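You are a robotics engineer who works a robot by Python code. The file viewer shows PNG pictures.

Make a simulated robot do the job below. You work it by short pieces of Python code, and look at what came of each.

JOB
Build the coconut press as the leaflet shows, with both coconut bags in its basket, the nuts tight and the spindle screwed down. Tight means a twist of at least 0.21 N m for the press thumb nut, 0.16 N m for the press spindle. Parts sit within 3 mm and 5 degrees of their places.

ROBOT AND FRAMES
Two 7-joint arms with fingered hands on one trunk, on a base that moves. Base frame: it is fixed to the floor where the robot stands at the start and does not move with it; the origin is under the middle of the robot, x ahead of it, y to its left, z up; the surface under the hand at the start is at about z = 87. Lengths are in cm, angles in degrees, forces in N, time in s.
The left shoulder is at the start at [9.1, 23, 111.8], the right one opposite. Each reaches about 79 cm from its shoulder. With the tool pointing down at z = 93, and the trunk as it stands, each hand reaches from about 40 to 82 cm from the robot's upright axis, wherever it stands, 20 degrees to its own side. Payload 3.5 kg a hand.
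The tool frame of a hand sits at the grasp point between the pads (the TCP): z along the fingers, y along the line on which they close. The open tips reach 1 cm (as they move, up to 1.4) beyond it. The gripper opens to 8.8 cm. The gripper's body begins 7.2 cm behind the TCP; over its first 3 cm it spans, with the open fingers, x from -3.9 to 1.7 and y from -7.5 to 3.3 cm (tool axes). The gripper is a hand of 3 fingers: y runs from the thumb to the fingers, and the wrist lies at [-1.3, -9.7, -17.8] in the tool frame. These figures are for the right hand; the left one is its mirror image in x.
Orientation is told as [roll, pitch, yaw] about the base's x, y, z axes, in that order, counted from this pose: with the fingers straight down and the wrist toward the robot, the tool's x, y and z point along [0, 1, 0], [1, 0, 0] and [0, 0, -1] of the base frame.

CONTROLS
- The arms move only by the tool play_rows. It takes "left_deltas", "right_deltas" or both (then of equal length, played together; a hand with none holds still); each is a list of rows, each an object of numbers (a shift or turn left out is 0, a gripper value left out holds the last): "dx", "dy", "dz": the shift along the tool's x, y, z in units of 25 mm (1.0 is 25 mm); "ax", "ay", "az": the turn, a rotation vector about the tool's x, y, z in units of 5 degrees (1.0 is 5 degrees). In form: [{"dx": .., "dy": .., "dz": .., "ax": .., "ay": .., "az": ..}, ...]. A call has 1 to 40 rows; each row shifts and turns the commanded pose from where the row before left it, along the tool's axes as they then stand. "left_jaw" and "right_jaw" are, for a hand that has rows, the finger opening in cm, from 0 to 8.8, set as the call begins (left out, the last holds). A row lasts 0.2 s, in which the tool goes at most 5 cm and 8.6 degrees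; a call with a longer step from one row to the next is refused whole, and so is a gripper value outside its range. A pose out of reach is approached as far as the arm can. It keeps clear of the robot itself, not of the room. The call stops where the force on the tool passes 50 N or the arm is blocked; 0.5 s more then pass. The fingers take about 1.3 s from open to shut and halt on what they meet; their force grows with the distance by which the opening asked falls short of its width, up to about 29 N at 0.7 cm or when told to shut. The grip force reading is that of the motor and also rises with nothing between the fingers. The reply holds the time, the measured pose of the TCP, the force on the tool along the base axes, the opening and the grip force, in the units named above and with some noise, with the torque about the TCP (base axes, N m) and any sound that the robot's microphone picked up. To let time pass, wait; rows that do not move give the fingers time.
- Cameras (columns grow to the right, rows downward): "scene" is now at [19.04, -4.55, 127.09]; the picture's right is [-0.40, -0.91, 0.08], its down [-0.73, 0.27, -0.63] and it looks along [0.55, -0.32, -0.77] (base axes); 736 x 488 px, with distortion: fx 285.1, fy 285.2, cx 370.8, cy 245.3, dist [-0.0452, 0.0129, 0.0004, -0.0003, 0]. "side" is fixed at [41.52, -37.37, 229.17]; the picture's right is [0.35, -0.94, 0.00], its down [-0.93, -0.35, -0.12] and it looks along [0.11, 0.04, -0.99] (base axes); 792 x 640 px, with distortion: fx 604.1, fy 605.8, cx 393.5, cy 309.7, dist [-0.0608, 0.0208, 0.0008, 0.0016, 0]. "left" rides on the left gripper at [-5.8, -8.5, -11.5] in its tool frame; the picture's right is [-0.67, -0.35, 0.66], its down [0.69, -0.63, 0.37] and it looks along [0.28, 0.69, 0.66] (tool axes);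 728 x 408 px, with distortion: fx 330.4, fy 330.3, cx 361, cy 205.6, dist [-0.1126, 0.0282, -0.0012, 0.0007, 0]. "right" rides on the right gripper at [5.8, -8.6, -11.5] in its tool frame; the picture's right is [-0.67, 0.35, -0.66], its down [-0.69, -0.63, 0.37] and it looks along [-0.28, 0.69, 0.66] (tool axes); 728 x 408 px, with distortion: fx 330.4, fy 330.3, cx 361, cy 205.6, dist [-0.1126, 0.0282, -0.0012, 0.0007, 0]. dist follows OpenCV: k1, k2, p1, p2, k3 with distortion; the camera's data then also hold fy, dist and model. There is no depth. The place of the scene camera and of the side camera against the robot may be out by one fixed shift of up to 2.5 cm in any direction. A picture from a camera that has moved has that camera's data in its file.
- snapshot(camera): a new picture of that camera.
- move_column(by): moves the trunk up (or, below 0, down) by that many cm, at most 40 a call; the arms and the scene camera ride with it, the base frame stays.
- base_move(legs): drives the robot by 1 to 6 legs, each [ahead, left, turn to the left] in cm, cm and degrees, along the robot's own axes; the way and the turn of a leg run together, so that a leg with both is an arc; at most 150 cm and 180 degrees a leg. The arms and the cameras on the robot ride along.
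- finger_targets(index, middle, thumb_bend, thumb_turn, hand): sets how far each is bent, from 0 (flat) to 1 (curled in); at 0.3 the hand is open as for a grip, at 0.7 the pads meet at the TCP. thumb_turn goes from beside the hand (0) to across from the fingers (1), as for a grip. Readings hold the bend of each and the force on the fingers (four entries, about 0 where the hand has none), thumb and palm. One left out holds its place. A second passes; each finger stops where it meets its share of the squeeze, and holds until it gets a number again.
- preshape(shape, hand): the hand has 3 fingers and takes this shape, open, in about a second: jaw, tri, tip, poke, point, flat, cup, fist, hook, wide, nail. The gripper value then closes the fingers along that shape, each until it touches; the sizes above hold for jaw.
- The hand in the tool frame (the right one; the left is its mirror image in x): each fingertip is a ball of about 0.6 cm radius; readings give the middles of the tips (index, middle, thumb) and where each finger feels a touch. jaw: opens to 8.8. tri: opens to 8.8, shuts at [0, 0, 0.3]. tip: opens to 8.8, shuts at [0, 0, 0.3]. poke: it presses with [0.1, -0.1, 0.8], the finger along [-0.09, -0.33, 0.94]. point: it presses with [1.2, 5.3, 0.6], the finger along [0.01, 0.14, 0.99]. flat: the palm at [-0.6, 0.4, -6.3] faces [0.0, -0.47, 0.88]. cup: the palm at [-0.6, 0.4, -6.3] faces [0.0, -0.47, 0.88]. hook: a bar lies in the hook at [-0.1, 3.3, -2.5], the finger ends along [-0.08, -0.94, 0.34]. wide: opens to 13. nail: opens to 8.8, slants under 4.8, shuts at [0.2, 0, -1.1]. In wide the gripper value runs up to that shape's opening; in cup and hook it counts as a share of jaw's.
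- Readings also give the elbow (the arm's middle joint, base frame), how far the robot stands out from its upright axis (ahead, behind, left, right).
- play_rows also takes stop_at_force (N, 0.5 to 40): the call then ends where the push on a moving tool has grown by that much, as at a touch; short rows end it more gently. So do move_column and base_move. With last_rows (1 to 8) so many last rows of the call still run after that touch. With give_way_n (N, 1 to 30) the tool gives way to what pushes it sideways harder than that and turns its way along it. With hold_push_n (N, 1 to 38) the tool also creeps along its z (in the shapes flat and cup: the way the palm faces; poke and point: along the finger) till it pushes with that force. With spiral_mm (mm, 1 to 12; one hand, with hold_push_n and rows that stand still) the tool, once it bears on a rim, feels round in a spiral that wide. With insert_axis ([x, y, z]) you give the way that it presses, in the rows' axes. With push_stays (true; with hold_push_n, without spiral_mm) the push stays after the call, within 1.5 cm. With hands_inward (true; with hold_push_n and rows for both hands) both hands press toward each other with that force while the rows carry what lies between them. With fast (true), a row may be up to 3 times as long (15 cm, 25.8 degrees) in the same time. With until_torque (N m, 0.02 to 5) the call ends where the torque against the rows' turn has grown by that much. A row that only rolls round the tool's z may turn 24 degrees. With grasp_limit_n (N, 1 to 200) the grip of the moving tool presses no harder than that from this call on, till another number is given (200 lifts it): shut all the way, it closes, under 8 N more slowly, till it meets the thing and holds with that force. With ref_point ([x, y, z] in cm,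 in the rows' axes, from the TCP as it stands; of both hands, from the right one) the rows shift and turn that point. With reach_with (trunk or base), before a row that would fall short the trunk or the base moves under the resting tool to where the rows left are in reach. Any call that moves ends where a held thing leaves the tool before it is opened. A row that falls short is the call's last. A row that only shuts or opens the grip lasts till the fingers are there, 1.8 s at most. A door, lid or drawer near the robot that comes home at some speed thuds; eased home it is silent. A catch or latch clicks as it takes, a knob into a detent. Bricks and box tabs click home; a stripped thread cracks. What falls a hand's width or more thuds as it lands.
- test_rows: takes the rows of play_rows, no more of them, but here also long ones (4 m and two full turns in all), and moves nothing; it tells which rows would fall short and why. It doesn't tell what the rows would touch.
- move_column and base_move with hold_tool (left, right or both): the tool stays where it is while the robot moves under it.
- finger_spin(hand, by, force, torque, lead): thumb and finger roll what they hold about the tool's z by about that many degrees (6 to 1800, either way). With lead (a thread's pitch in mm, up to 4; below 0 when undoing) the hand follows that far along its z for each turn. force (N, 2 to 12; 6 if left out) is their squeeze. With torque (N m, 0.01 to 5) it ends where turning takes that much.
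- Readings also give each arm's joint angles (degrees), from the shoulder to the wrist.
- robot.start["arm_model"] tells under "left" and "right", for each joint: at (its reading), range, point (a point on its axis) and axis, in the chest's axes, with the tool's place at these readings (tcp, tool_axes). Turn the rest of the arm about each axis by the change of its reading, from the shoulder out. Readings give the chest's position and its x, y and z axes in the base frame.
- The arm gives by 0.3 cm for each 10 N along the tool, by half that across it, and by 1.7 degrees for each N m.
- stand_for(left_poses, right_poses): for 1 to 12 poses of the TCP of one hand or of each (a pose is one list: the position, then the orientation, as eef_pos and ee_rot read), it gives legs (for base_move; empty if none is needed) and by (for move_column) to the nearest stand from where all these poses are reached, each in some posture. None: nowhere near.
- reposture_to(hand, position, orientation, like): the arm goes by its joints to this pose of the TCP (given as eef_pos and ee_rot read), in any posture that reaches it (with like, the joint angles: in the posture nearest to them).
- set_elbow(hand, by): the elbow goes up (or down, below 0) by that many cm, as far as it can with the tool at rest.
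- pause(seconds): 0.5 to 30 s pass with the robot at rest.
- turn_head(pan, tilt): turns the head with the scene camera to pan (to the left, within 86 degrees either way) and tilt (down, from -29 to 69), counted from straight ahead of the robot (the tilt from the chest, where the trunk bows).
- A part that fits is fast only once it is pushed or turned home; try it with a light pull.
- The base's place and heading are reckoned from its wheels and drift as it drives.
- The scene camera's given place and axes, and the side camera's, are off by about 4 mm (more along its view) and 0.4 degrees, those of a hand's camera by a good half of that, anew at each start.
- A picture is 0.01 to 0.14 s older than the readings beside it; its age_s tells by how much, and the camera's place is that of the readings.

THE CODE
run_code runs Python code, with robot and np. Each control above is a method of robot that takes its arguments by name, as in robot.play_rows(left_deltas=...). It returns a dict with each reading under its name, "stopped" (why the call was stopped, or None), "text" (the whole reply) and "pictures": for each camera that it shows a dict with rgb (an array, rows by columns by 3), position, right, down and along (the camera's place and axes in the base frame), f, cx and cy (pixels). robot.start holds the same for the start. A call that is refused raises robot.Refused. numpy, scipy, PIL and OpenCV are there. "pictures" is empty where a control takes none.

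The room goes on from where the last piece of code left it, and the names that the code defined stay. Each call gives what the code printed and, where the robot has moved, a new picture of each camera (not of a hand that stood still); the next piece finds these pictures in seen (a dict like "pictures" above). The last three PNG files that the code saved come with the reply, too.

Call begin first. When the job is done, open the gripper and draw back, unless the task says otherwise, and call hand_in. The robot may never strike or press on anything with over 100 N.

Request:
begin()

```text
The code runs in /workdir/runs/start0.
time: 0.0
left_eef_pos: [49.9, -0.14, 120.48]
left_ee_rot: [0.0, 0.1, 0.0]
left_ft_force: [-0.4, -0.2, 0.9]
left_ft_torque: [0.02, 0.0, 0.0]
left_finger_gap: 8.75
left_finger_force: 0.1
left_shape: jaw
left_bend: [0.3, 0.3, 0.3, 0.97]
left_finger forces: [0.0, 0.0, 0.0, 0.0, 0.0, 0.1]
left_fingertips: [[-0.49, 4.91, 0.17], [0.92, 5.04, 0.36], [0.04, -4.94, 0.07]]
left_joint angles: [139.8, 45.4, -80.2, 87.7, 130.1, -109.3, 108.2]
left_elbow: [31.41, 27.86, 131.63]
right_eef_pos: [33.73, -44.81, 116.2]
right_ee_rot: [0.1, 0.1, 0.0]
right_ft_force: [0.8, -0.5, 0.1]
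right_ft_torque: [-0.04, -0.02, 0.02]
right_finger_gap: 8.77
right_finger_force: 0.1
right_shape: jaw
right_bend: [0.3, 0.3, 0.3, 0.97]
right_finger forces: [0.1, 0.1, 0.0, 0.1, 0.0, 0.0]
right_fingertips: [[0.45, 4.87, 0.22], [-0.9, 4.97, 0.23], [0.0, -4.96, 0.07]]
right_joint angles: [-30.7, 91.9, 89.9, 112.2, 143.4, -120.4, 62.8]
right_elbow: [4.48, -53.91, 114.17]
trunk travel left (down, up): [-17.5, 28.0]
robot x, y, heading: [0.1, 0.14, -0.0]
stands out: [56.4, 23.0, 33.5, 60.5]
chest position: [3.49, -0.18, 109.44]
chest axes: [[0.9782, 0.0003, -0.2075], [0.0, 1.0, 0.0016], [0.2075, -0.0016, 0.9782]]
head pan, tilt: [-24.4, 40.0]
at 0 s; pictures: scene, right, left, side
```

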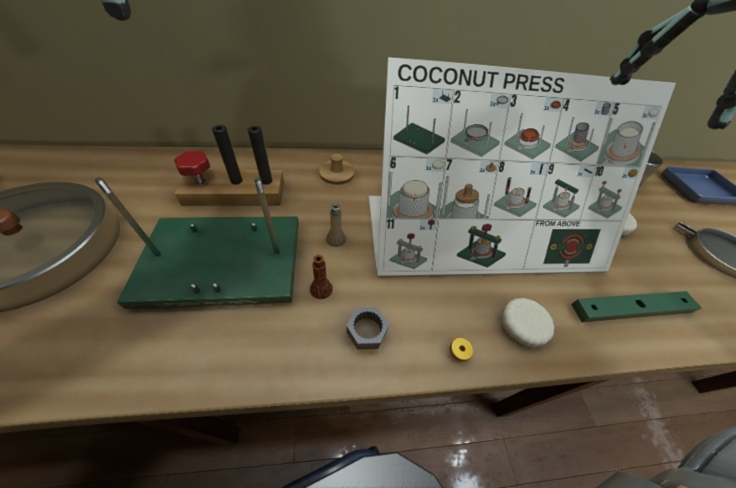

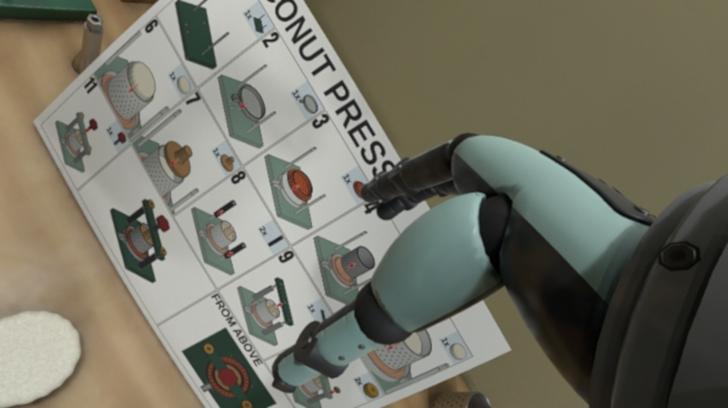

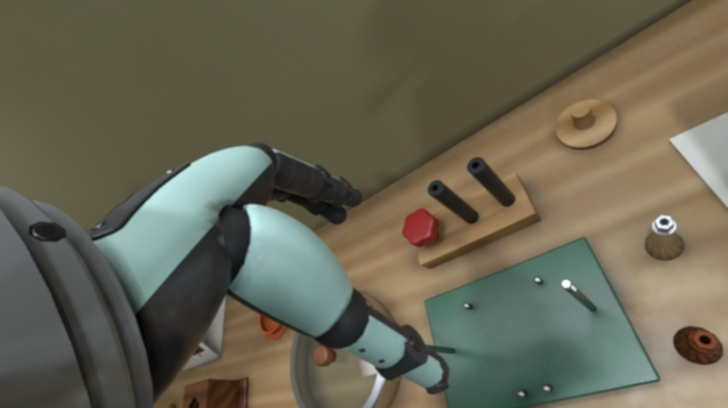

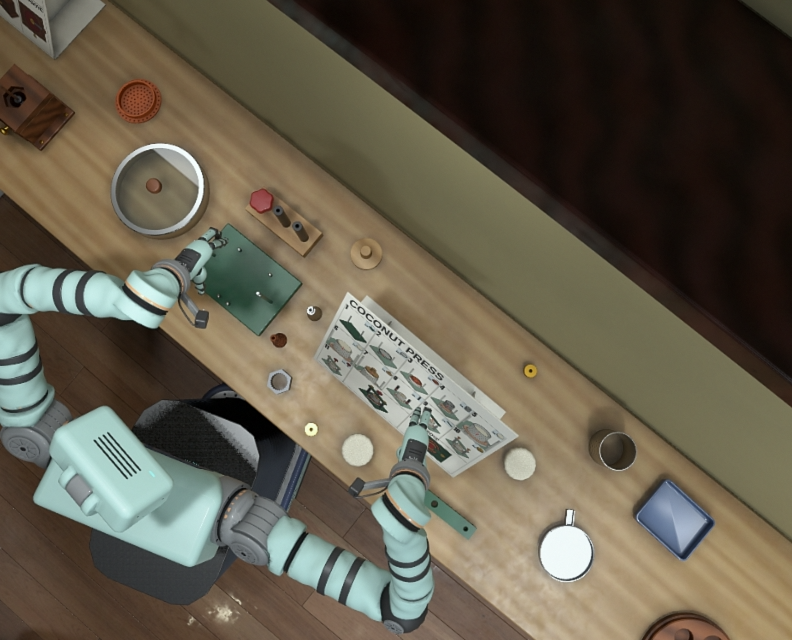

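```python
import numpy as np, cv2
from PIL import Image
P=robot.start['pictures']
print(robot.start.keys())
for k,v in P.items():
    print(k,{a:(b if a!='rgb' else b.shape) for a,b in v.items()})
def crop(p,x0,y0,x1,y1,s,name):
    im=p['rgb'] if isinstance(p,dict) else p
    c=im[y0:y1,x0:x1]
    c=cv2.resize(c,None,fx=s,fy=s,interpolation=cv2.INTER_CUBIC)
    Image.fromarray(c).save(name)
crop(P['scene'],360,50,690,290,4,'a.png')
crop(P['right'],20,0,520,408,2.5,'b.png')
print(robot.start['arm_model'])
```

```text
dict_keys(['stopped', 'text', 'time', 'left_eef_pos', 'left_ee_rot', 'left_ft_force', 'left_ft_torque', 'left_finger_gap', 'left_finger_force', 'left_shape', 'left_bend', 'left_finger forces', 'left_fingertips', 'left_joint angles', 'left_elbow', 'right_eef_pos', 'right_ee_rot', 'right_ft_force', 'right_ft_torque', 'right_finger_gap', 'right_finger_force', 'right_shape', 'right_bend', 'right_finger forces', 'right_fingertips', 'right_joint angles', 'right_elbow', 'trunk travel left (down, up)', 'robot x, y, heading', 'stands out', 'chest position', 'chest axes', 'head pan, tilt', 'pictures', 'arm_model'])
scene {'position': array([ 19.04,  -4.55, 127.09]), 'right': array([-0.4046, -0.9106,  0.0844]), 'down': array([-0.7316,  0.267 , -0.6273]), 'along': array([ 0.5487, -0.3155, -0.7742]), 'f': 285.1, 'cx': 370.8, 'cy': 245.3, 'fy': 285.2, 'dist': array([-0.0452,  0.0129,  0.0004, -0.0003,  0.    ]), 'model': 'radial', 'age_s': 0.041, 'rgb': (488, 736, 3)}
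right {'position': array([ 25.25, -38.96, 127.59]), 'right': array([ 0.3502, -0.6714,  0.653 ]), 'down': array([-0.6307, -0.6845, -0.3657]), 'along': array([ 0.6925, -0.2838, -0.6632]), 'f': 330.4, 'cx': 361.0, 'cy': 205.6, 'fy': 330.3, 'dist': array([-0.1126,  0.0282, -0.0012,  0.0007,  0.    ]), 'model': 'radial', 'age_s': 0.024, 'rgb': (408, 728, 3)}
left {'position': array([ 41.61,  -5.99, 132.03]), 'right': array([-0.3485, -0.6698, -0.6556]), 'down': array([-0.6299,  0.6853, -0.3654]), 'along': array([ 0.694 ,  0.2857, -0.6608]), 'f': 330.4, 'cx': 361.0, 'cy': 205.6, 'fy': 330.3, 'dist': array([-0.1126,  0.0282, -0.0012,  0.0007,  0.    ]), 'model': 'radial', 'age_s': 0.027, 'rgb': (408, 728, 3)}
side {'position': array([ 41.52, -37.37, 229.17]), 'right': array([ 0.3491, -0.9371,  0.    ]), 'down': array([-0.9305, -0.3466, -0.1188]), 'along': array([ 0.1113,  0.0415, -0.9929]), 'f': 604.1, 'cx': 393.5, 'cy': 309.7, 'fy': 605.8, 'dist': array([-0.0608,  0.0208,  0.0008,  0.0016,  0.    ]), 'model': 'radial', 'age_s': 0.04, 'rgb': (640, 792, 3)}
{'left': {'at': [139.77, 45.38, -80.22, 87.73, 130.06, -109.27, 108.23], 'range': [[-66.0, 170.0], [-23.0, 147.0], [-147.0, 147.0], [2.0, 144.0], [-164.0, 164.0], [-164.0, 164.0], [-172.0, 172.0]], 'point': [[3.69, 17.47, 0.05], [4.97, 23.18, 3.4], [10.1, 25.47, 10.48], [22.55, 28.02, 27.54], [25.93, 20.11, 31.79], [29.67, 1.53, 36.08], [33.82, 1.52, 32.48]], 'axis': [[0.0005, -0.9558, -0.294], [-0.7651, -0.1897, 0.6153], [-0.5673, -0.2534, -0.7836], [0.8057, 0.0258, -0.5917], [-0.1925, 0.9562, -0.2204], [-0.9166, 0.2707, -0.2943], [-0.7556, 0.0017, 0.6551]], 'slides': [False, False, False, False, False, False, False], 'tcp': [42.86, 0.22, 20.72], 'tool_axes': [[0.0004, 1.0, -0.0021], [0.9779, 0.0, 0.2092], [0.2092, -0.0022, -0.9779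]]}, 'right': {'at': [-30.66, 91.94, 89.86, 112.18, 143.41, -120.39, 62.82], 'range': [[-66.0, 170.0], [-23.0, 147.0], [-147.0, 147.0], [2.0, 144.0], [-164.0, 164.0], [-164.0, 164.0], [-172.0, 172.0]], 'point': [[3.68, -17.13, 0.1], [2.66, -23.78, 0.37], [1.45, -32.71, 1.01], [0.03, -53.56, 5.0], [4.84, -52.84, 13.27], [14.68, -45.68, 28.43], [18.83, -45.69, 24.83]], 'axis': [[-0.0011, -0.9549, 0.297], [-0.8615, 0.1517, 0.4846], [-0.1346, -0.9884, 0.0701], [-0.8603, 0.1517, 0.4867], [0.5062, 0.3684, 0.7798], [0.8828, -0.3947, 0.2549], [0.7553, -0.0011, -0.6553]], 'slides': [False, False, False, False, False, False, False], 'tcp': [27.86, -44.44, 13.06], 'tool_axes': [[-0.0004, 1.0, -0.0022], [0.978, 0.0008, 0.2088], [0.2088, -0.002, -0.9779]]}}
at 0 s; pictures: a.png, b.png
```

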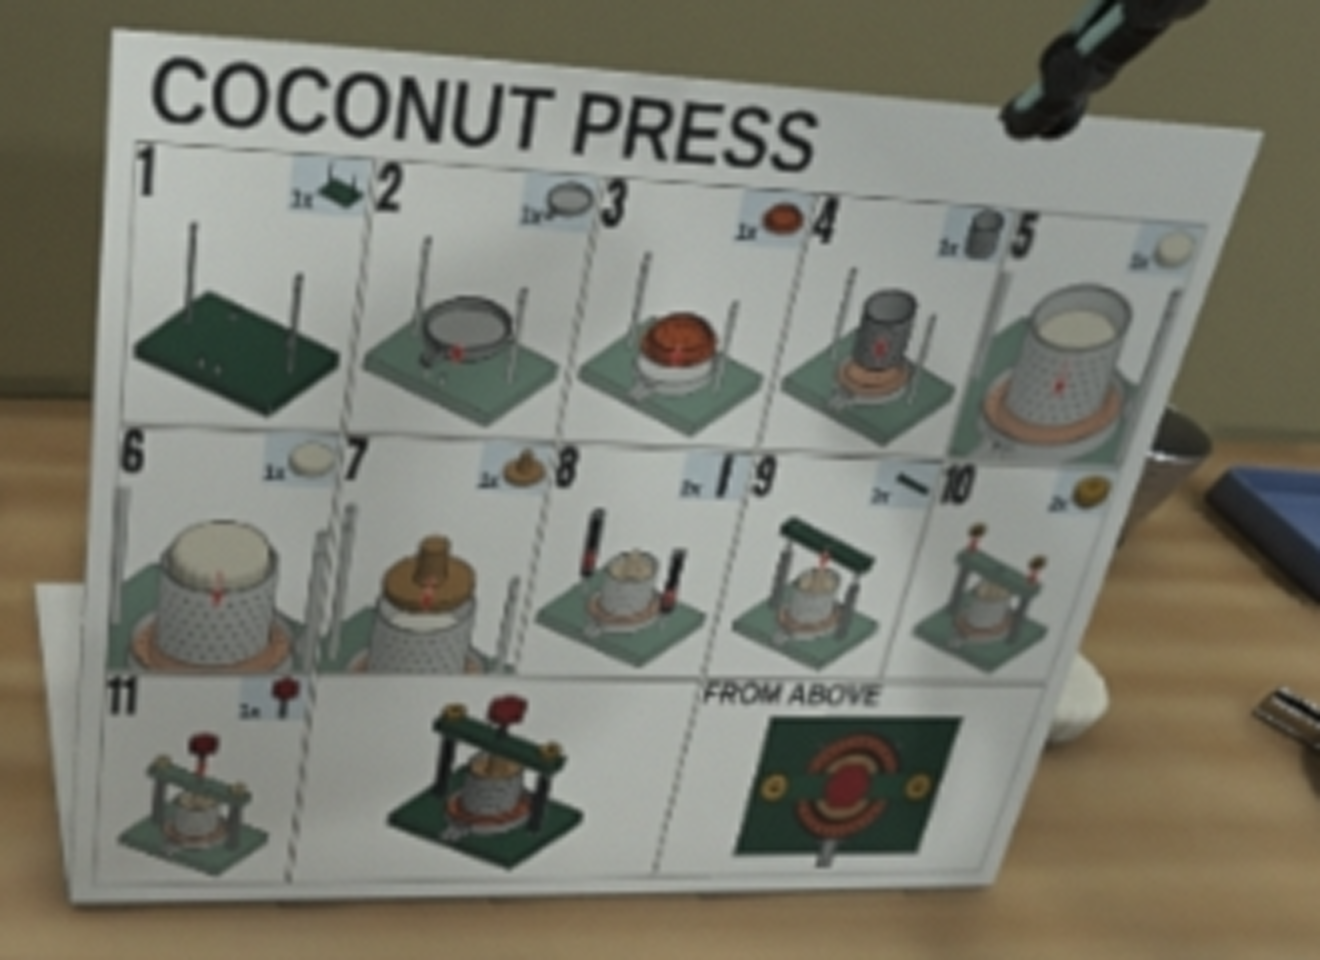

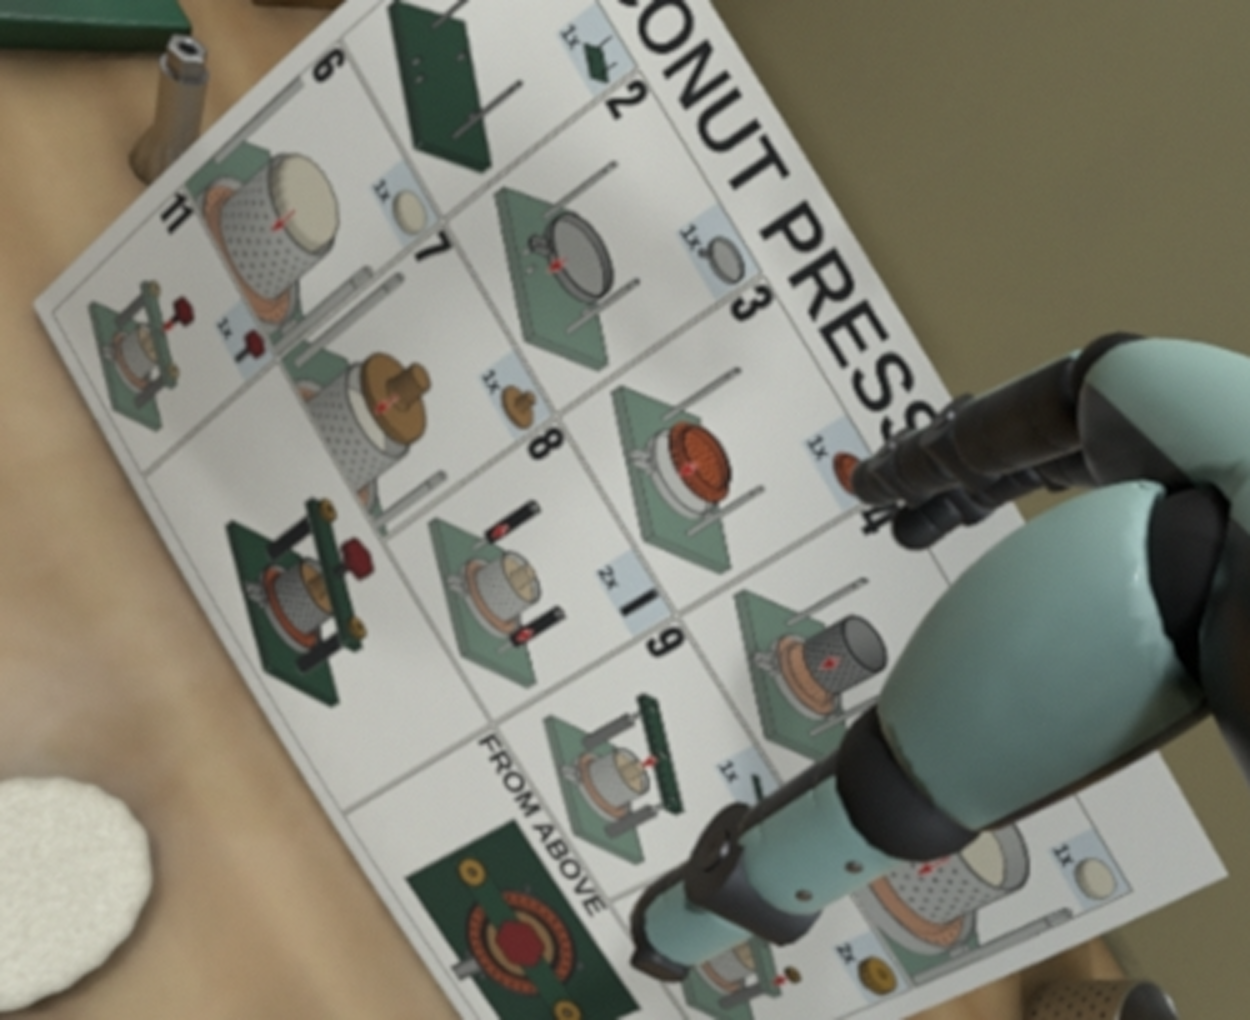

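```python
from scipy.spatial.transform import Rotation as Rot
def Kof(p): return np.array([[p['f'],0,p['cx']],[0,p.get('fy',p['f']),p['cy']],[0,0,1.]])
def ray(p,u,v):
    xy=cv2.undistortPointsIter(np.array([[[u,v]]],float),Kof(p),np.array(p['dist'],float),None,None,(cv2.TERM_CRITERIA_COUNT|cv2.TERM_CRITERIA_EPS,100,1e-9))[0,0]
    d=xy[0]*p['right']+xy[1]*p['down']+p['along']
    return np.array(p['position'],float),d/np.linalg.norm(d)
def onz(p,u,v,z):
    o,d=ray(p,u,v); return o+d*(z-o[2])/d[2]
def proj(p,X):
    X=np.atleast_2d(np.array(X,float))-p['position']
    c=np.stack([X@p['right'],X@p['down'],X@p['along']],1)
    x=c[:,0]/c[:,2];y=c[:,1]/c[:,2]
    k1,k2,p1,p2,k3=p['dist'];r2=x*x+y*y
    g=1+k1*r2+k2*r2**2+k3*r2**3
    xd=x*g+2*p1*x*y+p2*(r2+2*x*x); yd=y*g+p1*(r2+2*y*y)+2*p2*x*y
    return np.stack([p['f']*xd+p['cx'],p.get('fy',p['f'])*yd+p['cy']],1)
def tri(*obs):
    A=np.zeros((3,3));b=np.zeros(3);L=[]
    for p,u,v in obs:
        o,d=ray(p,u,v);M=np.eye(3)-np.outer(d,d);A+=M;b+=M@o;L.append((o,M))
    X=np.linalg.solve(A,b)
    return X,[round(float(np.linalg.norm(M@(X-o))),2) for o,M in L]
np.set_printoptions(precision=2,suppress=True,linewidth=160)
def gcrop(p,x0,y0,x1,y1,s,name,step=20,pts=None,gamma=1.0):
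    im=p['rgb'] if isinstance(p,dict) else p
    x0=max(0,int(x0));y0=max(0,int(y0));x1=min(im.shape[1],int(x1));y1=min(im.shape[0],int(y1))
    c=cv2.resize(im[y0:y1,x0:x1],None,fx=s,fy=s,interpolation=cv2.INTER_CUBIC)
    if gamma!=1: c=(255*(c/255.)**gamma).astype(np.uint8)
    c=np.ascontiguousarray(c)
    if step:
        for u in range((x0//step+1)*step,x1,step):
            X=int((u-x0+.5)*s);cv2.line(c,(X,0),(X,8),(255,255,0),1);cv2.putText(c,str(u),(X-12,20),0,.4,(255,255,0),1)
        for v in range((y0//step+1)*step,y1,step):
            Y=int((v-y0+.5)*s);cv2.line(c,(0,Y),(8,Y),(255,255,0),1);cv2.putText(c,str(v),(10,Y+4),0,.4,(255,255,0),1)
    if pts is not None:
        for u,v in np.atleast_2d(pts):
            if abs(u)<5000 and abs(v)<5000: cv2.circle(c,(int(round((u-x0+.5)*s)),int(round((v-y0+.5)*s))),1,(255,0,255),-1)
    if name: Image.fromarray(c).save(name)
    return c
gcrop(P['side'],100,60,420,440,3,'a.png')
gcrop(P['side'],330,340,740,640,3,'b.png')
gcrop(P['scene'],80,110,400,370,4,'c.png')
S=P['side']
for n,(u,v,z) in dict(strainer=(138,101,88.5),lid=(153,186,92),spindle=(261,200,95),plate=(366,253,88),nut1=(311,429,88),nut2=(530,370,88),bag1=(357,450,89),bag2=(519,463,89),basket=(617,451,95),pan=(566,552,88),hexr=(280,381,88),brown=(278,340,90),driver=(314,313,93),b0=(228,224,88),b1=(301,283,88),b2=(259,335,88),edge1=(0,193,87),edge2=(530,640,87),back1=(112,0,87),back2=(792,560,87),barend=(470,533,88)).items():
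    print(n,onz(S,u,v,z))
```

```text
strainer [84.05 46.59 88.5 ]
lid [64.62 32.28 92.  ]
spindle [69.67  5.66 95.  ]
plate [ 67.77 -20.59  88.  ]
nut1 [ 24.79 -23.27  88.  ]
nut2 [ 55.22 -66.22  88.  ]
bag1 [ 24.21 -34.91  89.  ]
bag2 [ 34.33 -70.55  89.  ]
basket [ 44.49 -88.6   95.  ]
pan [ 19.21 -87.45  88.  ]
hexr [ 32.49 -12.51  88.  ]
brown [41.2  -8.96 90.  ]
driver [ 49.77 -15.01  93.  ]
b0 [62.86 13.19 88.  ]
b1 [55.65 -8.69 88.  ]
b2 [40.71 -3.91 88.  ]
edge1 [50.6  70.95 87.  ]
edge2 [ -2.09 -86.48  87.  ]
back1 [107.75  65.61  87.  ]
back2 [  35.1  -138.24   87.  ]
barend [ 15.68 -65.5   88.  ]
at 0 s; pictures: a.png, b.png, c.png
```

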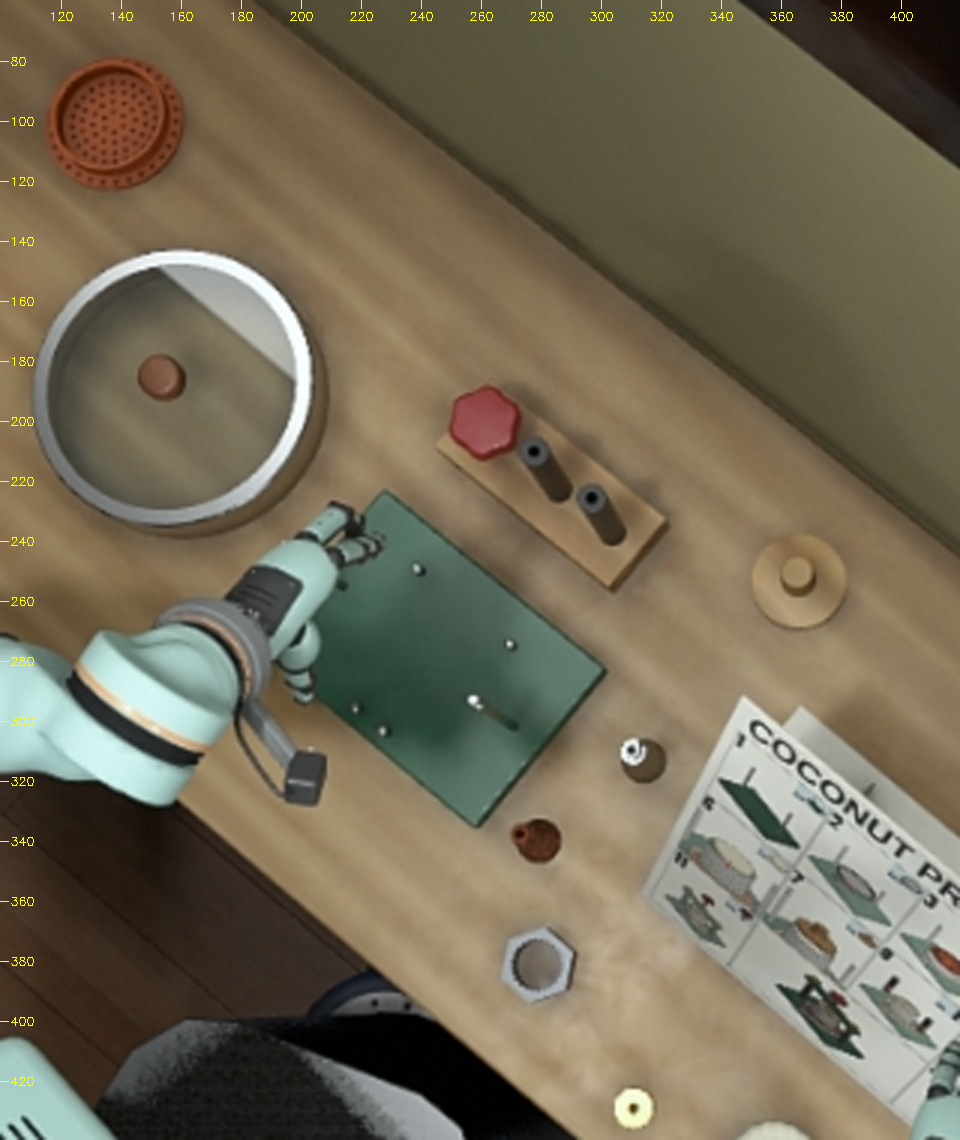

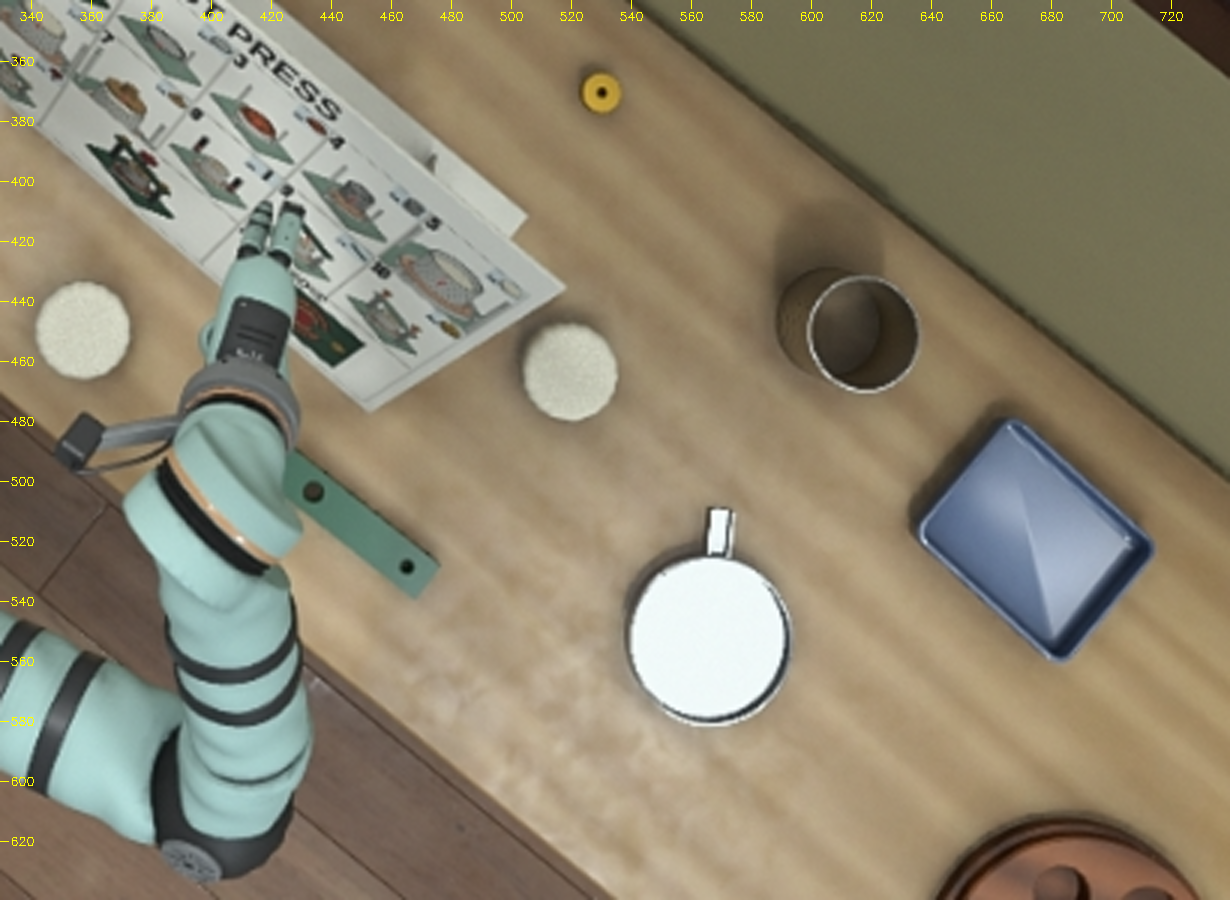

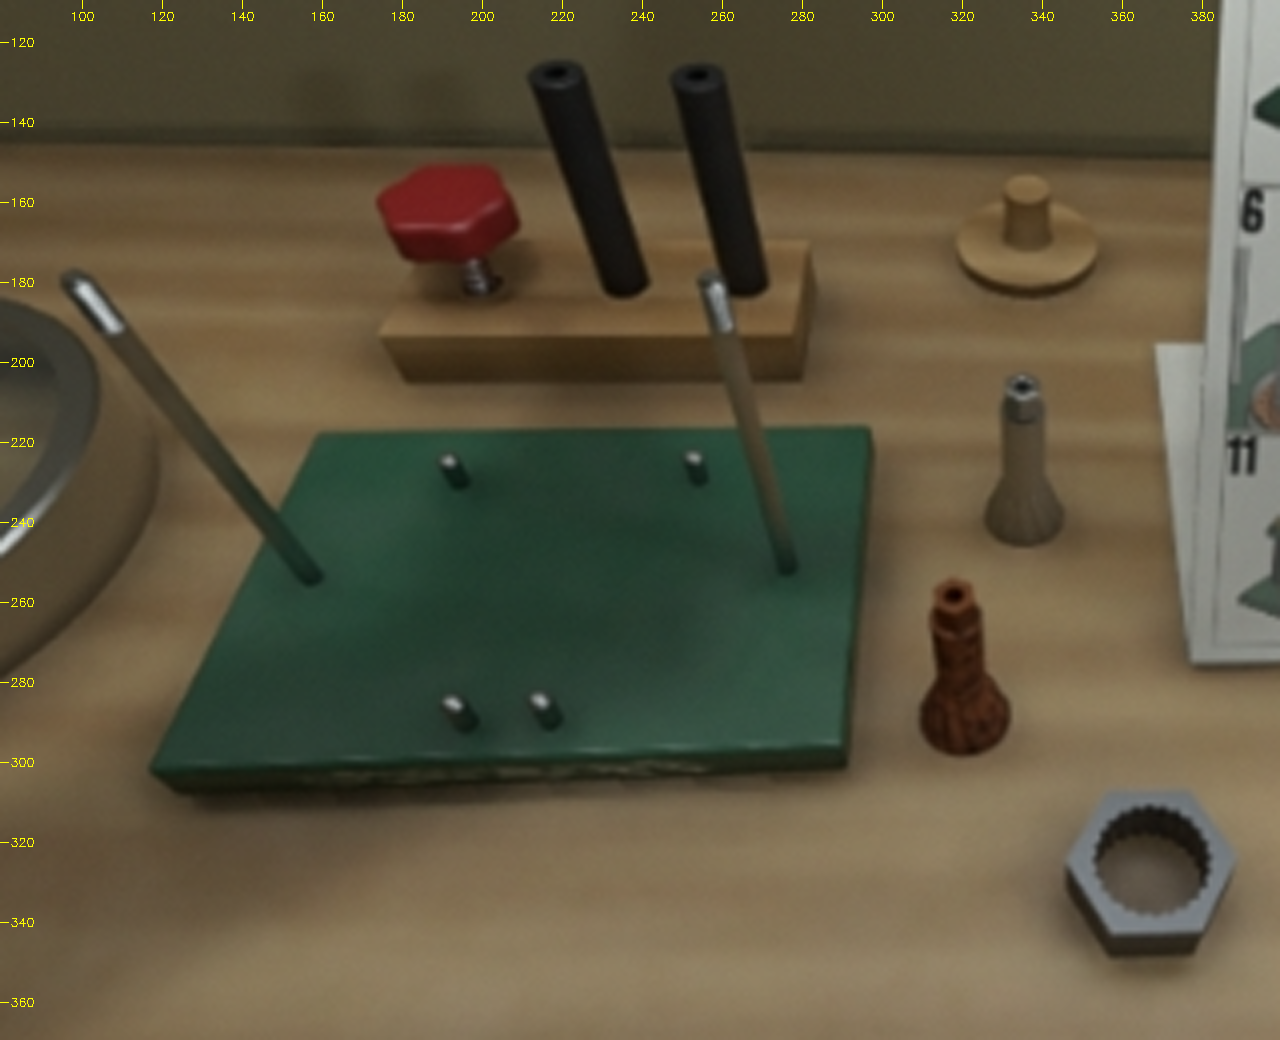

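```python
R0=np.array([[0,1,0],[1,0,0],[0,0,-1.]]).T
def Rof(rpy): return Rot.from_euler('xyz',rpy,degrees=True).as_matrix()@R0
def rpyof(R): return Rot.from_matrix(R@R0.T).as_euler('xyz',degrees=True)
ST=dict(robot.start)
def upd(r):
    global ST
    for k,v in r.items():
        if k not in('pictures',): ST[k]=v
    return r
def pose(h): return np.array(ST[h+'_eef_pos'],float),Rof(ST[h+'_ee_rot'])
def snap(c):
    r=robot.snapshot(camera=c); upd(r)
    p=dict(r['pictures'][c]); 
    p['st']={k:v for k,v in ST.items() if k not in('pictures','arm_model')}
    return p
def save(p,name): Image.fromarray(p['rgb'] if isinstance(p,dict) else p).save(name)
r=robot.snapshot(camera='scene'); print(r.keys()); print(r['text'])
r=upd(robot.turn_head(pan=-65,tilt=40)); p1=snap('scene'); save(p1,'a.png')
r=upd(robot.turn_head(pan=25,tilt=30)); p2=snap('scene'); save(p2,'b.png')
r=upd(robot.turn_head(pan=-20,tilt=69)); p3=snap('scene'); save(p3,'c.png')
r=upd(robot.turn_head(pan=-24,tilt=35))
print(r['text'])
```

```text
dict_keys(['stopped', 'text', 'taken', 'pictures'])
taken
time: 6.4
left_eef_pos: [49.88, -0.17, 120.49]
left_ee_rot: [0.0, 0.1, 0.0]
left_ft_force: [-0.3, -0.1, 0.0]
left_ft_torque: [0.0, -0.02, 0.0]
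left_finger_gap: 8.75
left_finger_force: 0.0
left_shape: jaw
left_bend: [0.3, 0.3, 0.3, 0.97]
left_finger forces: [0.0, 0.1, 0.0, 0.1, 0.0, 0.0]
left_fingertips: [[-0.49, 4.91, 0.17], [0.92, 5.04, 0.36], [0.04, -4.94, 0.07]]
left_joint angles: [139.8, 45.3, -80.3, 87.6, 130.2, -109.3, 108.2]
left_elbow: [30.96, 27.5, 131.84]
right_eef_pos: [33.73, -44.81, 116.23]
right_ee_rot: [0.1, 0.1, 0.0]
right_ft_force: [0.2, 0.3, 0.1]
right_ft_torque: [0.0, 0.03, 0.0]
right_finger_gap: 8.77
right_finger_force: 0.1
right_shape: jaw
right_bend: [0.3, 0.3, 0.3, 0.97]
right_finger forces: [0.1, 0.0, 0.1, 0.1, 0.0, 0.0]
right_fingertips: [[0.45, 4.87, 0.22], [-0.9, 4.97, 0.23], [0.0, -4.96, 0.07]]
right_joint angles: [-30.7, 92.0, 89.9, 112.1, 143.5, -120.5, 62.9]
right_elbow: [4.4, -53.87, 114.52]
trunk travel left (down, up): [-17.5, 28.0]
robot x, y, heading: [0.1, 0.14, -0.0]
stands out: [56.4, 23.0, 33.4, 60.5]
chest position: [3.49, -0.19, 109.44]
chest axes: [[0.9782, 0.0003, -0.2075], [0.0, 1.0, 0.0016], [0.2075, -0.0016, 0.9782]]
head pan, tilt: [-24.1, 35.0]
at 6 s; pictures: scene, side, a.png, b.png, c.png
```

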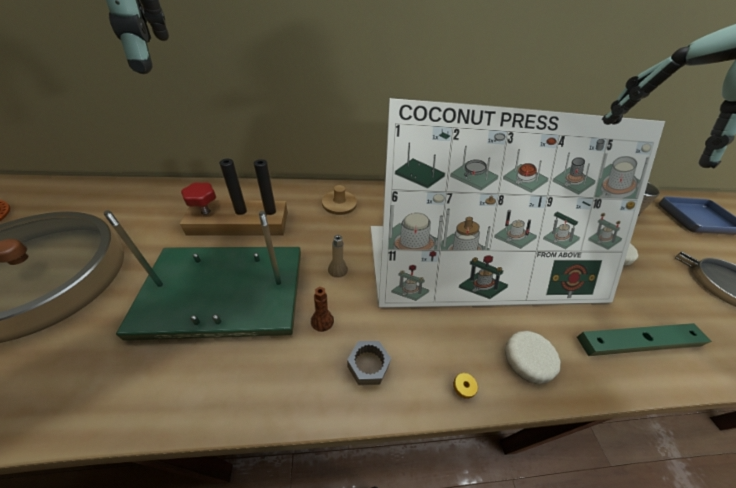

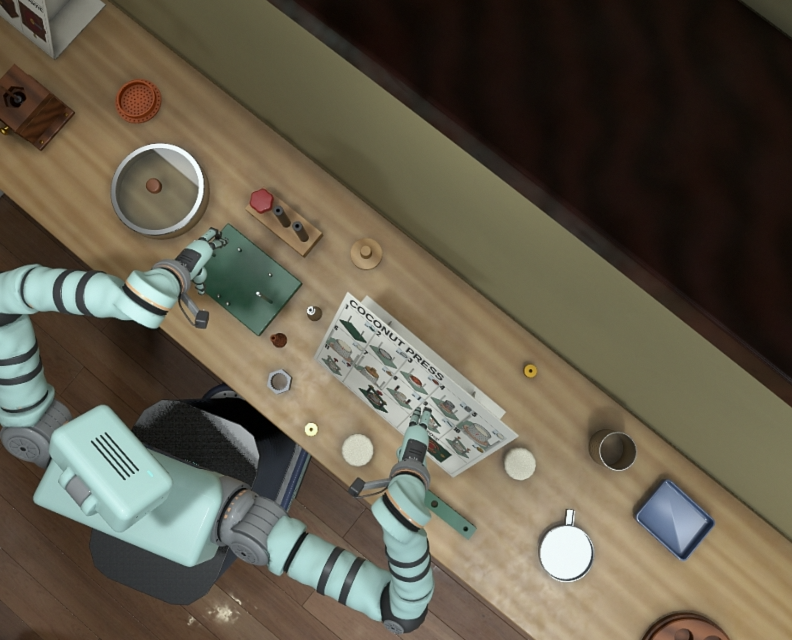

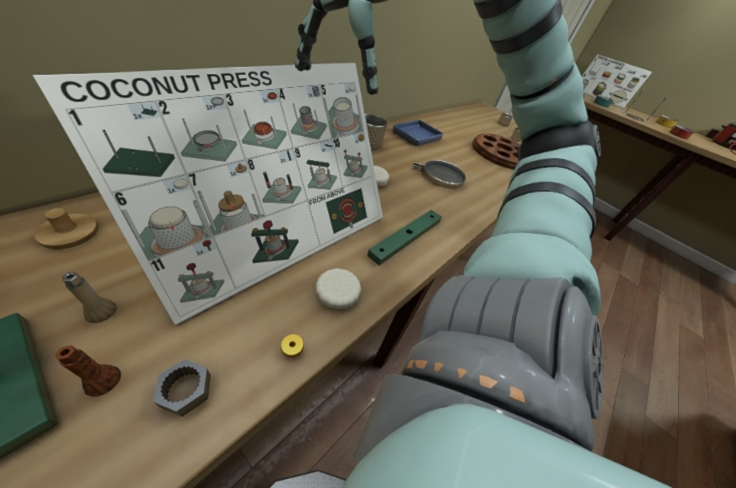

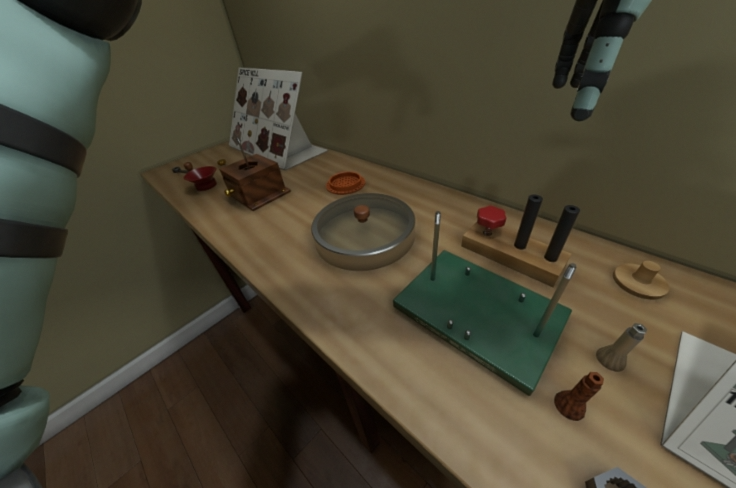

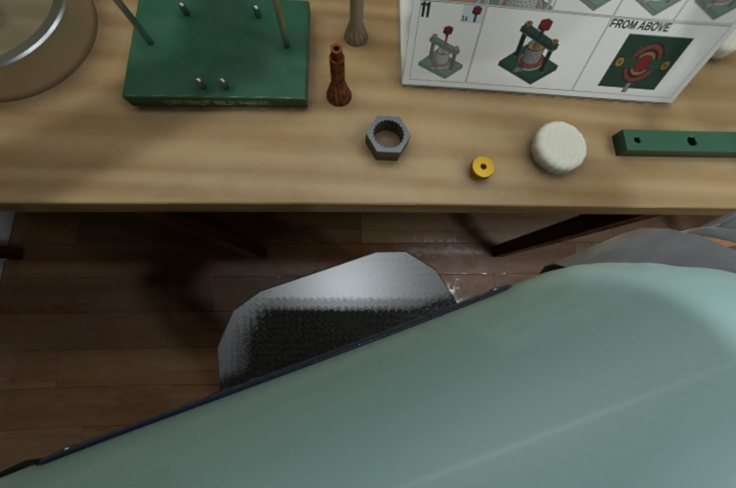

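```python
C=P['scene']; L=P['left']; Rr=P['right']
print('legs',onz(p3,265,256,0),onz(p3,495,255,0),onz(p3,20,255,0), onz(p1,378,366,0),onz(p1,608,238,0), onz(p2,368,448,0), onz(p2,245,310,0))
print('edge',onz(p3,0,203,87),onz(p3,720,208,87),onz(p2,141,174,87))
print('leaf TL',tri((C,388,58),(S,347.5,292),(p1,33,74)))
print('leaf TR',tri((C,675,83),(S,518,435)))
print('leaf BL',tri((C,378,276),(S,313.5,358),(p1,177,325)))
print('base BR',tri((C,297,216.5),(S,301.5,283),(L,585,237)))
print('base BL',tri((C,158.5,218),(S,228,223.5),(L,425,300)))
print('base FR',tri((C,291,296),(S,259,335),(L,659,379)))
print('postR',tri((C,257,179),(S,258,293),(L,566,284)))
print('spacer1',tri((C,218.5,127.5),(S,277.5,210),(L,436,188)))
print('spacer2',tri((C,254,128),(S,297,225.5),(L,476,165)))
print('spindle',tri((C,191,158),(S,261,200),(L,420,226)))
print('plate',tri((C,336,156.5),(S,365,251),(L,580,111)))
```

```text
legs [42.81 26.82  0.  ] [  9.86 -70.08   0.  ] [ 76.25 122.68   0.  ] [ 11.39 -68.73   0.  ] [-125.08 -274.05    0.  ] [42.47 28.53  0.  ] [ 75.47 123.01   0.  ]
edge [40.46 35.83 87.  ] [  8.14 -59.78  87.  ] [ 72.59 131.64  87.  ]
leaf TL (array([ 54.26, -23.51, 115.14]), [0.22, 0.35, 0.23])
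leaf TR (array([ 40.16, -62.63, 115.02]), [0.29, 0.29])
leaf BL (array([ 39.97, -18.41,  89.11]), [0.2, 0.42, 0.22])
base BR (array([55.16, -9.85, 90.98]), [0.18, 0.49, 0.48])
base BL (array([62.49, 11.57, 90.49]), [0.39, 0.73, 1.12])
base FR (array([40.75, -5.03, 90.4 ]), [0.23, 0.53, 0.57])
postR (array([ 48.73,  -4.99, 105.05]), [0.15, 0.5, 0.53])
spacer1 (array([ 66.94,  -1.59, 102.12]), [0.22, 0.79, 0.95])
spacer2 (array([ 65.16,  -6.74, 102.24]), [0.13, 0.7, 0.77])
spindle (array([68.99,  4.36, 96.28]), [0.33, 0.92, 1.19])
plate (array([ 66.85, -21.05,  92.99]), [0.15, 0.42, 0.42])
at 6 s; pictures: none, as the robot has not moved
```

```python
def mkrows(p0,R0_,way,step=3.0,astep=6.0):
    rows=[];p=np.array(p0,float);R=R0_.copy()
    for (p1,R1) in way:
        p1=np.array(p1,float)
        if R1 is None: R1=R
        rv=Rot.from_matrix(R.T@R1).as_rotvec(degrees=True)
        n=int(max(1,np.ceil(np.linalg.norm(p1-p)/step-1e-6),np.ceil(np.linalg.norm(rv)/astep-1e-6)))
        dp=(p1-p)/n; dR=Rot.from_rotvec(rv/n,degrees=True).as_matrix()
        for i in range(n):
            d=R.T@dp/2.5; a=rv/n/5
            rows.append(dict(dx=float(d[0]),dy=float(d[1]),dz=float(d[2]),ax=float(a[0]),ay=float(a[1]),az=float(a[2])))
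            R=R@dR
        p=p1
    return rows
def toR(o): 
    if o is None: return None
    o=np.array(o,float); return o if o.shape==(3,3) else Rof(o)
def show(h,tag=''):
    s=ST
    print(tag,h,'pos',s[h+'_eef_pos'],'rot',s[h+'_ee_rot'],'F',s[h+'_ft_force'],'T',s[h+'_ft_torque'],'gap',s[h+'_finger_gap'],'gf',s[h+'_finger_force'],'stop',s.get('stopped'))
def extra(r):
    ls=[l for l in r['text'].split('\n') if not l.startswith(('left_','right_','time','trunk travel','robot x','stands out','chest','head pan'))]
    if ls: print('  >>',' | '.join(ls))
def test(h,*way,step=4.5,astep=8):
    p,R=pose(h); rows=mkrows(p,R,[(w[0],toR(w[1])) for w in way],step,astep)
    if len(rows)>40: rows=mkrows(p,R,[(w[0],toR(w[1])) for w in way],12,20)
    return robot.test_rows(**{h+'_deltas':rows})
def go(h,p1,o=None,step=3.0,astep=6.0,jaw=None,quiet=False,**kw):
    p,R=pose(h)
    rows=mkrows(p,R,[(p1,toR(o))],step,astep)
    r=None
    while rows:
        a={h+'_deltas':rows[:40]}; rows=rows[40:]
        if jaw is not None: a[h+'_jaw']=jaw
        r=upd(robot.play_rows(**a,**kw)); extra(r)
        if r['stopped']: break
    if not quiet: show(h)
    return r
print(test('left',((46,2,114),(0,0,-18.5)))['text'])
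r=go('left',(46,2,114),(0,0,-18.5))
print(r['text'])
```

```text
every row is in reach
left fingertips at the last pose, as now bent (base frame): [[50.5, 0.1, 114.1], [51.1, 1.4, 114.0], [41.3, 3.7, 114.1]]
  >> left joints allow a turn about the tool's z of: [100.0, -80.0]
 left pos [45.98, 2.22, 114.19] rot [-0.1, 0.2, -18.6] F [-0.6, 0.0, -0.7] T [0.01, 0.01, 0.03] gap 8.75 gf 0.1 stop None
time: 8.3
left_eef_pos: [45.98, 2.22, 114.19]
left_ee_rot: [-0.1, 0.2, -18.6]
left_ft_force: [-0.6, 0.0, -0.7]
left_ft_torque: [0.01, 0.01, 0.03]
left_finger_gap: 8.75
left_finger_force: 0.1
left_shape: jaw
left_bend: [0.3, 0.3, 0.3, 0.97]
left_finger forces: [0.0, 0.1, 0.1, 0.0, 0.0, 0.0]
left_fingertips: [[-0.49, 4.91, 0.17], [0.92, 5.04, 0.36], [0.04, -4.94, 0.07]]
left_joint angles: [127.9, 56.7, -72.1, 110.4, 121.1, -97.6, 97.2]
left_elbow: [32.39, 34.42, 127.6]
right_eef_pos: [33.72, -44.79, 116.24]
right_ee_rot: [0.1, 0.1, 0.1]
right_ft_force: [0.3, 0.1, 0.6]
right_ft_torque: [-0.01, 0.0, 0.02]
right_finger_gap: 8.77
right_finger_force: 0.0
right_shape: jaw
right_bend: [0.3, 0.3, 0.3, 0.97]
right_finger forces: [0.1, 0.0, 0.0, 0.0, 0.0, 0.0]
right_fingertips: [[0.45, 4.87, 0.22], [-0.9, 4.97, 0.23], [0.0, -4.96, 0.07]]
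right_joint angles: [-30.7, 92.0, 89.9, 112.0, 143.5, -120.4, 62.8]
right_elbow: [4.4, -53.87, 114.52]
left joints allow a turn about the tool's z of: [100.0, -80.0]
trunk travel left (down, up): [-17.5, 28.0]
robot x, y, heading: [0.1, 0.14, -0.0]
stands out: [52.6, 23.0, 40.2, 60.5]
chest position: [3.48, -0.14, 109.44]
chest axes: [[0.9782, 0.0003, -0.2074], [0.0, 1.0, 0.0012], [0.2074, -0.0012, 0.9782]]
head pan, tilt: [-24.1, 35.0]
at 8 s; pictures: scene, left, side
```

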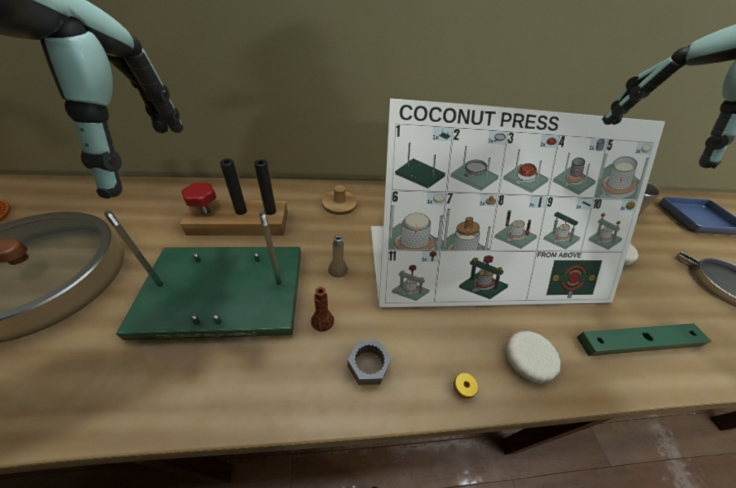

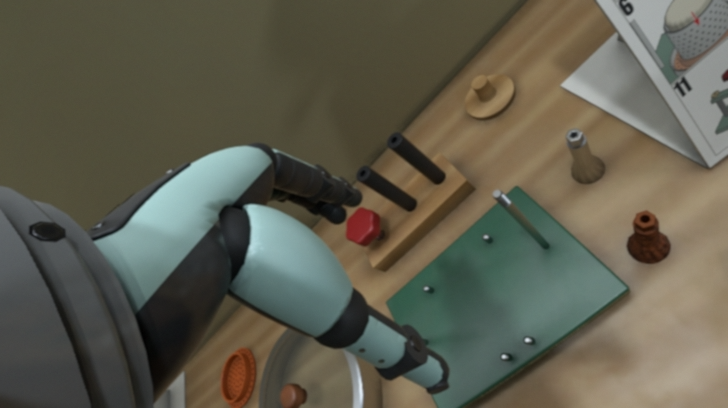

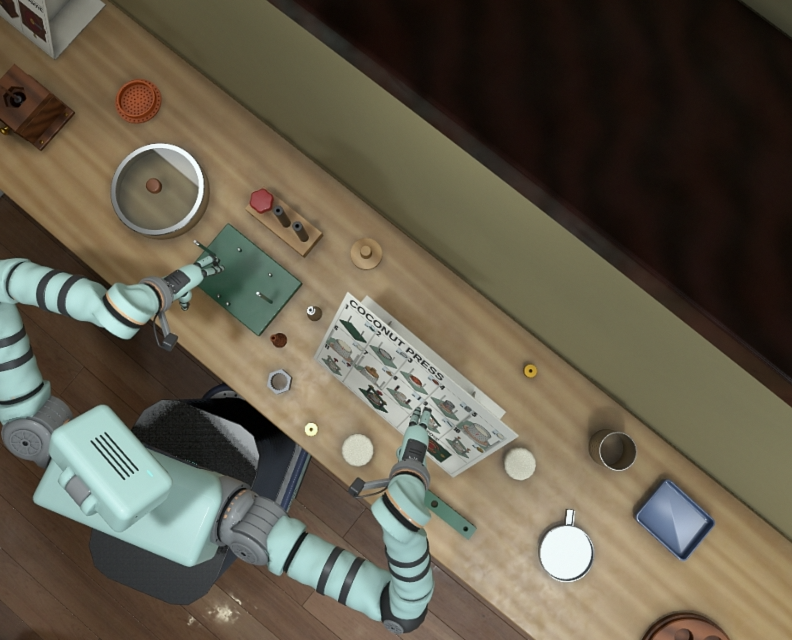

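```python
for z in (20,30): print(z,[onz(S,u,v,z)[:2] for u,v in ((310,455),(283,517),(205,393),(90,555),(185,603))])
CAL=[]
def cap(h,tag=''):
    r=upd(robot.pause(seconds=0.5))
    p=snap(h); p['h']=h; p['tag']=tag
    return p
CAL.append(cap('left'))
views=[((48,10,113),(0,25,-18.5)),((50,14,112),(0,20,-60)),((44,2,113),(0,20,15)),((46,-2,116),(0,15,40)),((45,12,113),(-20,10,-18.5)),((52,8,114),(15,35,-30))]
for v in views:
    print(v,test('left',v)['text'].split('\n')[0:2])
```

```text
20 [array([  8.47, -19.3 ]), array([-13.99, -18.14]), array([15.12, 22.39]), array([-49.63,  39.05]), array([-52.21,   2.6 ])]
30 [array([ 10.05, -20.16]), array([-11.33, -19.06]), array([16.38, 19.53]), array([-45.27,  35.4 ]), array([-47.73,   0.69])]
((48, 10, 113), (0, 25, -18.5)) ['every row is in reach', 'left fingertips at the last pose, as now bent (base frame): [[52.0, 8.1, 110.9], [52.5, 9.4, 110.7], [43.7, 11.4, 115.1]]']
((50, 14, 112), (0, 20, -60)) ['every row is in reach', 'left fingertips at the last pose, as now bent (base frame): [[51.9, 9.7, 110.2], [53.1, 10.4, 110.1], [47.6, 18.0, 113.7]]']
((44, 2, 113), (0, 20, 15)) ['every row is in reach', 'left fingertips at the last pose, as now bent (base frame): [[48.6, 2.6, 111.2], [48.3, 4.0, 111.1], [39.5, 0.7, 114.7]]']
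((46, -2, 116), (0, 15, 40)) ['every row is in reach', 'left fingertips at the last pose, as now bent (base frame): [[49.9, 0.5, 114.6], [49.1, 1.7, 114.5], [42.3, -5.2, 117.2]]']
((45, 12, 113), (-20, 10, -18.5)) ['every row is in reach', 'left fingertips at the last pose, as now bent (base frame): [[49.4, 9.9, 112.2], [49.8, 11.1, 111.7], [40.3, 13.4, 113.8]]']
((52, 8, 114), (15, 35, -30)) ['every row is in reach', 'left fingertips at the last pose, as now bent (base frame): [[55.1, 5.6, 111.0], [56.0, 6.7, 111.2], [48.4, 10.0, 116.9]]']
at 9 s; pictures: scene, side
```

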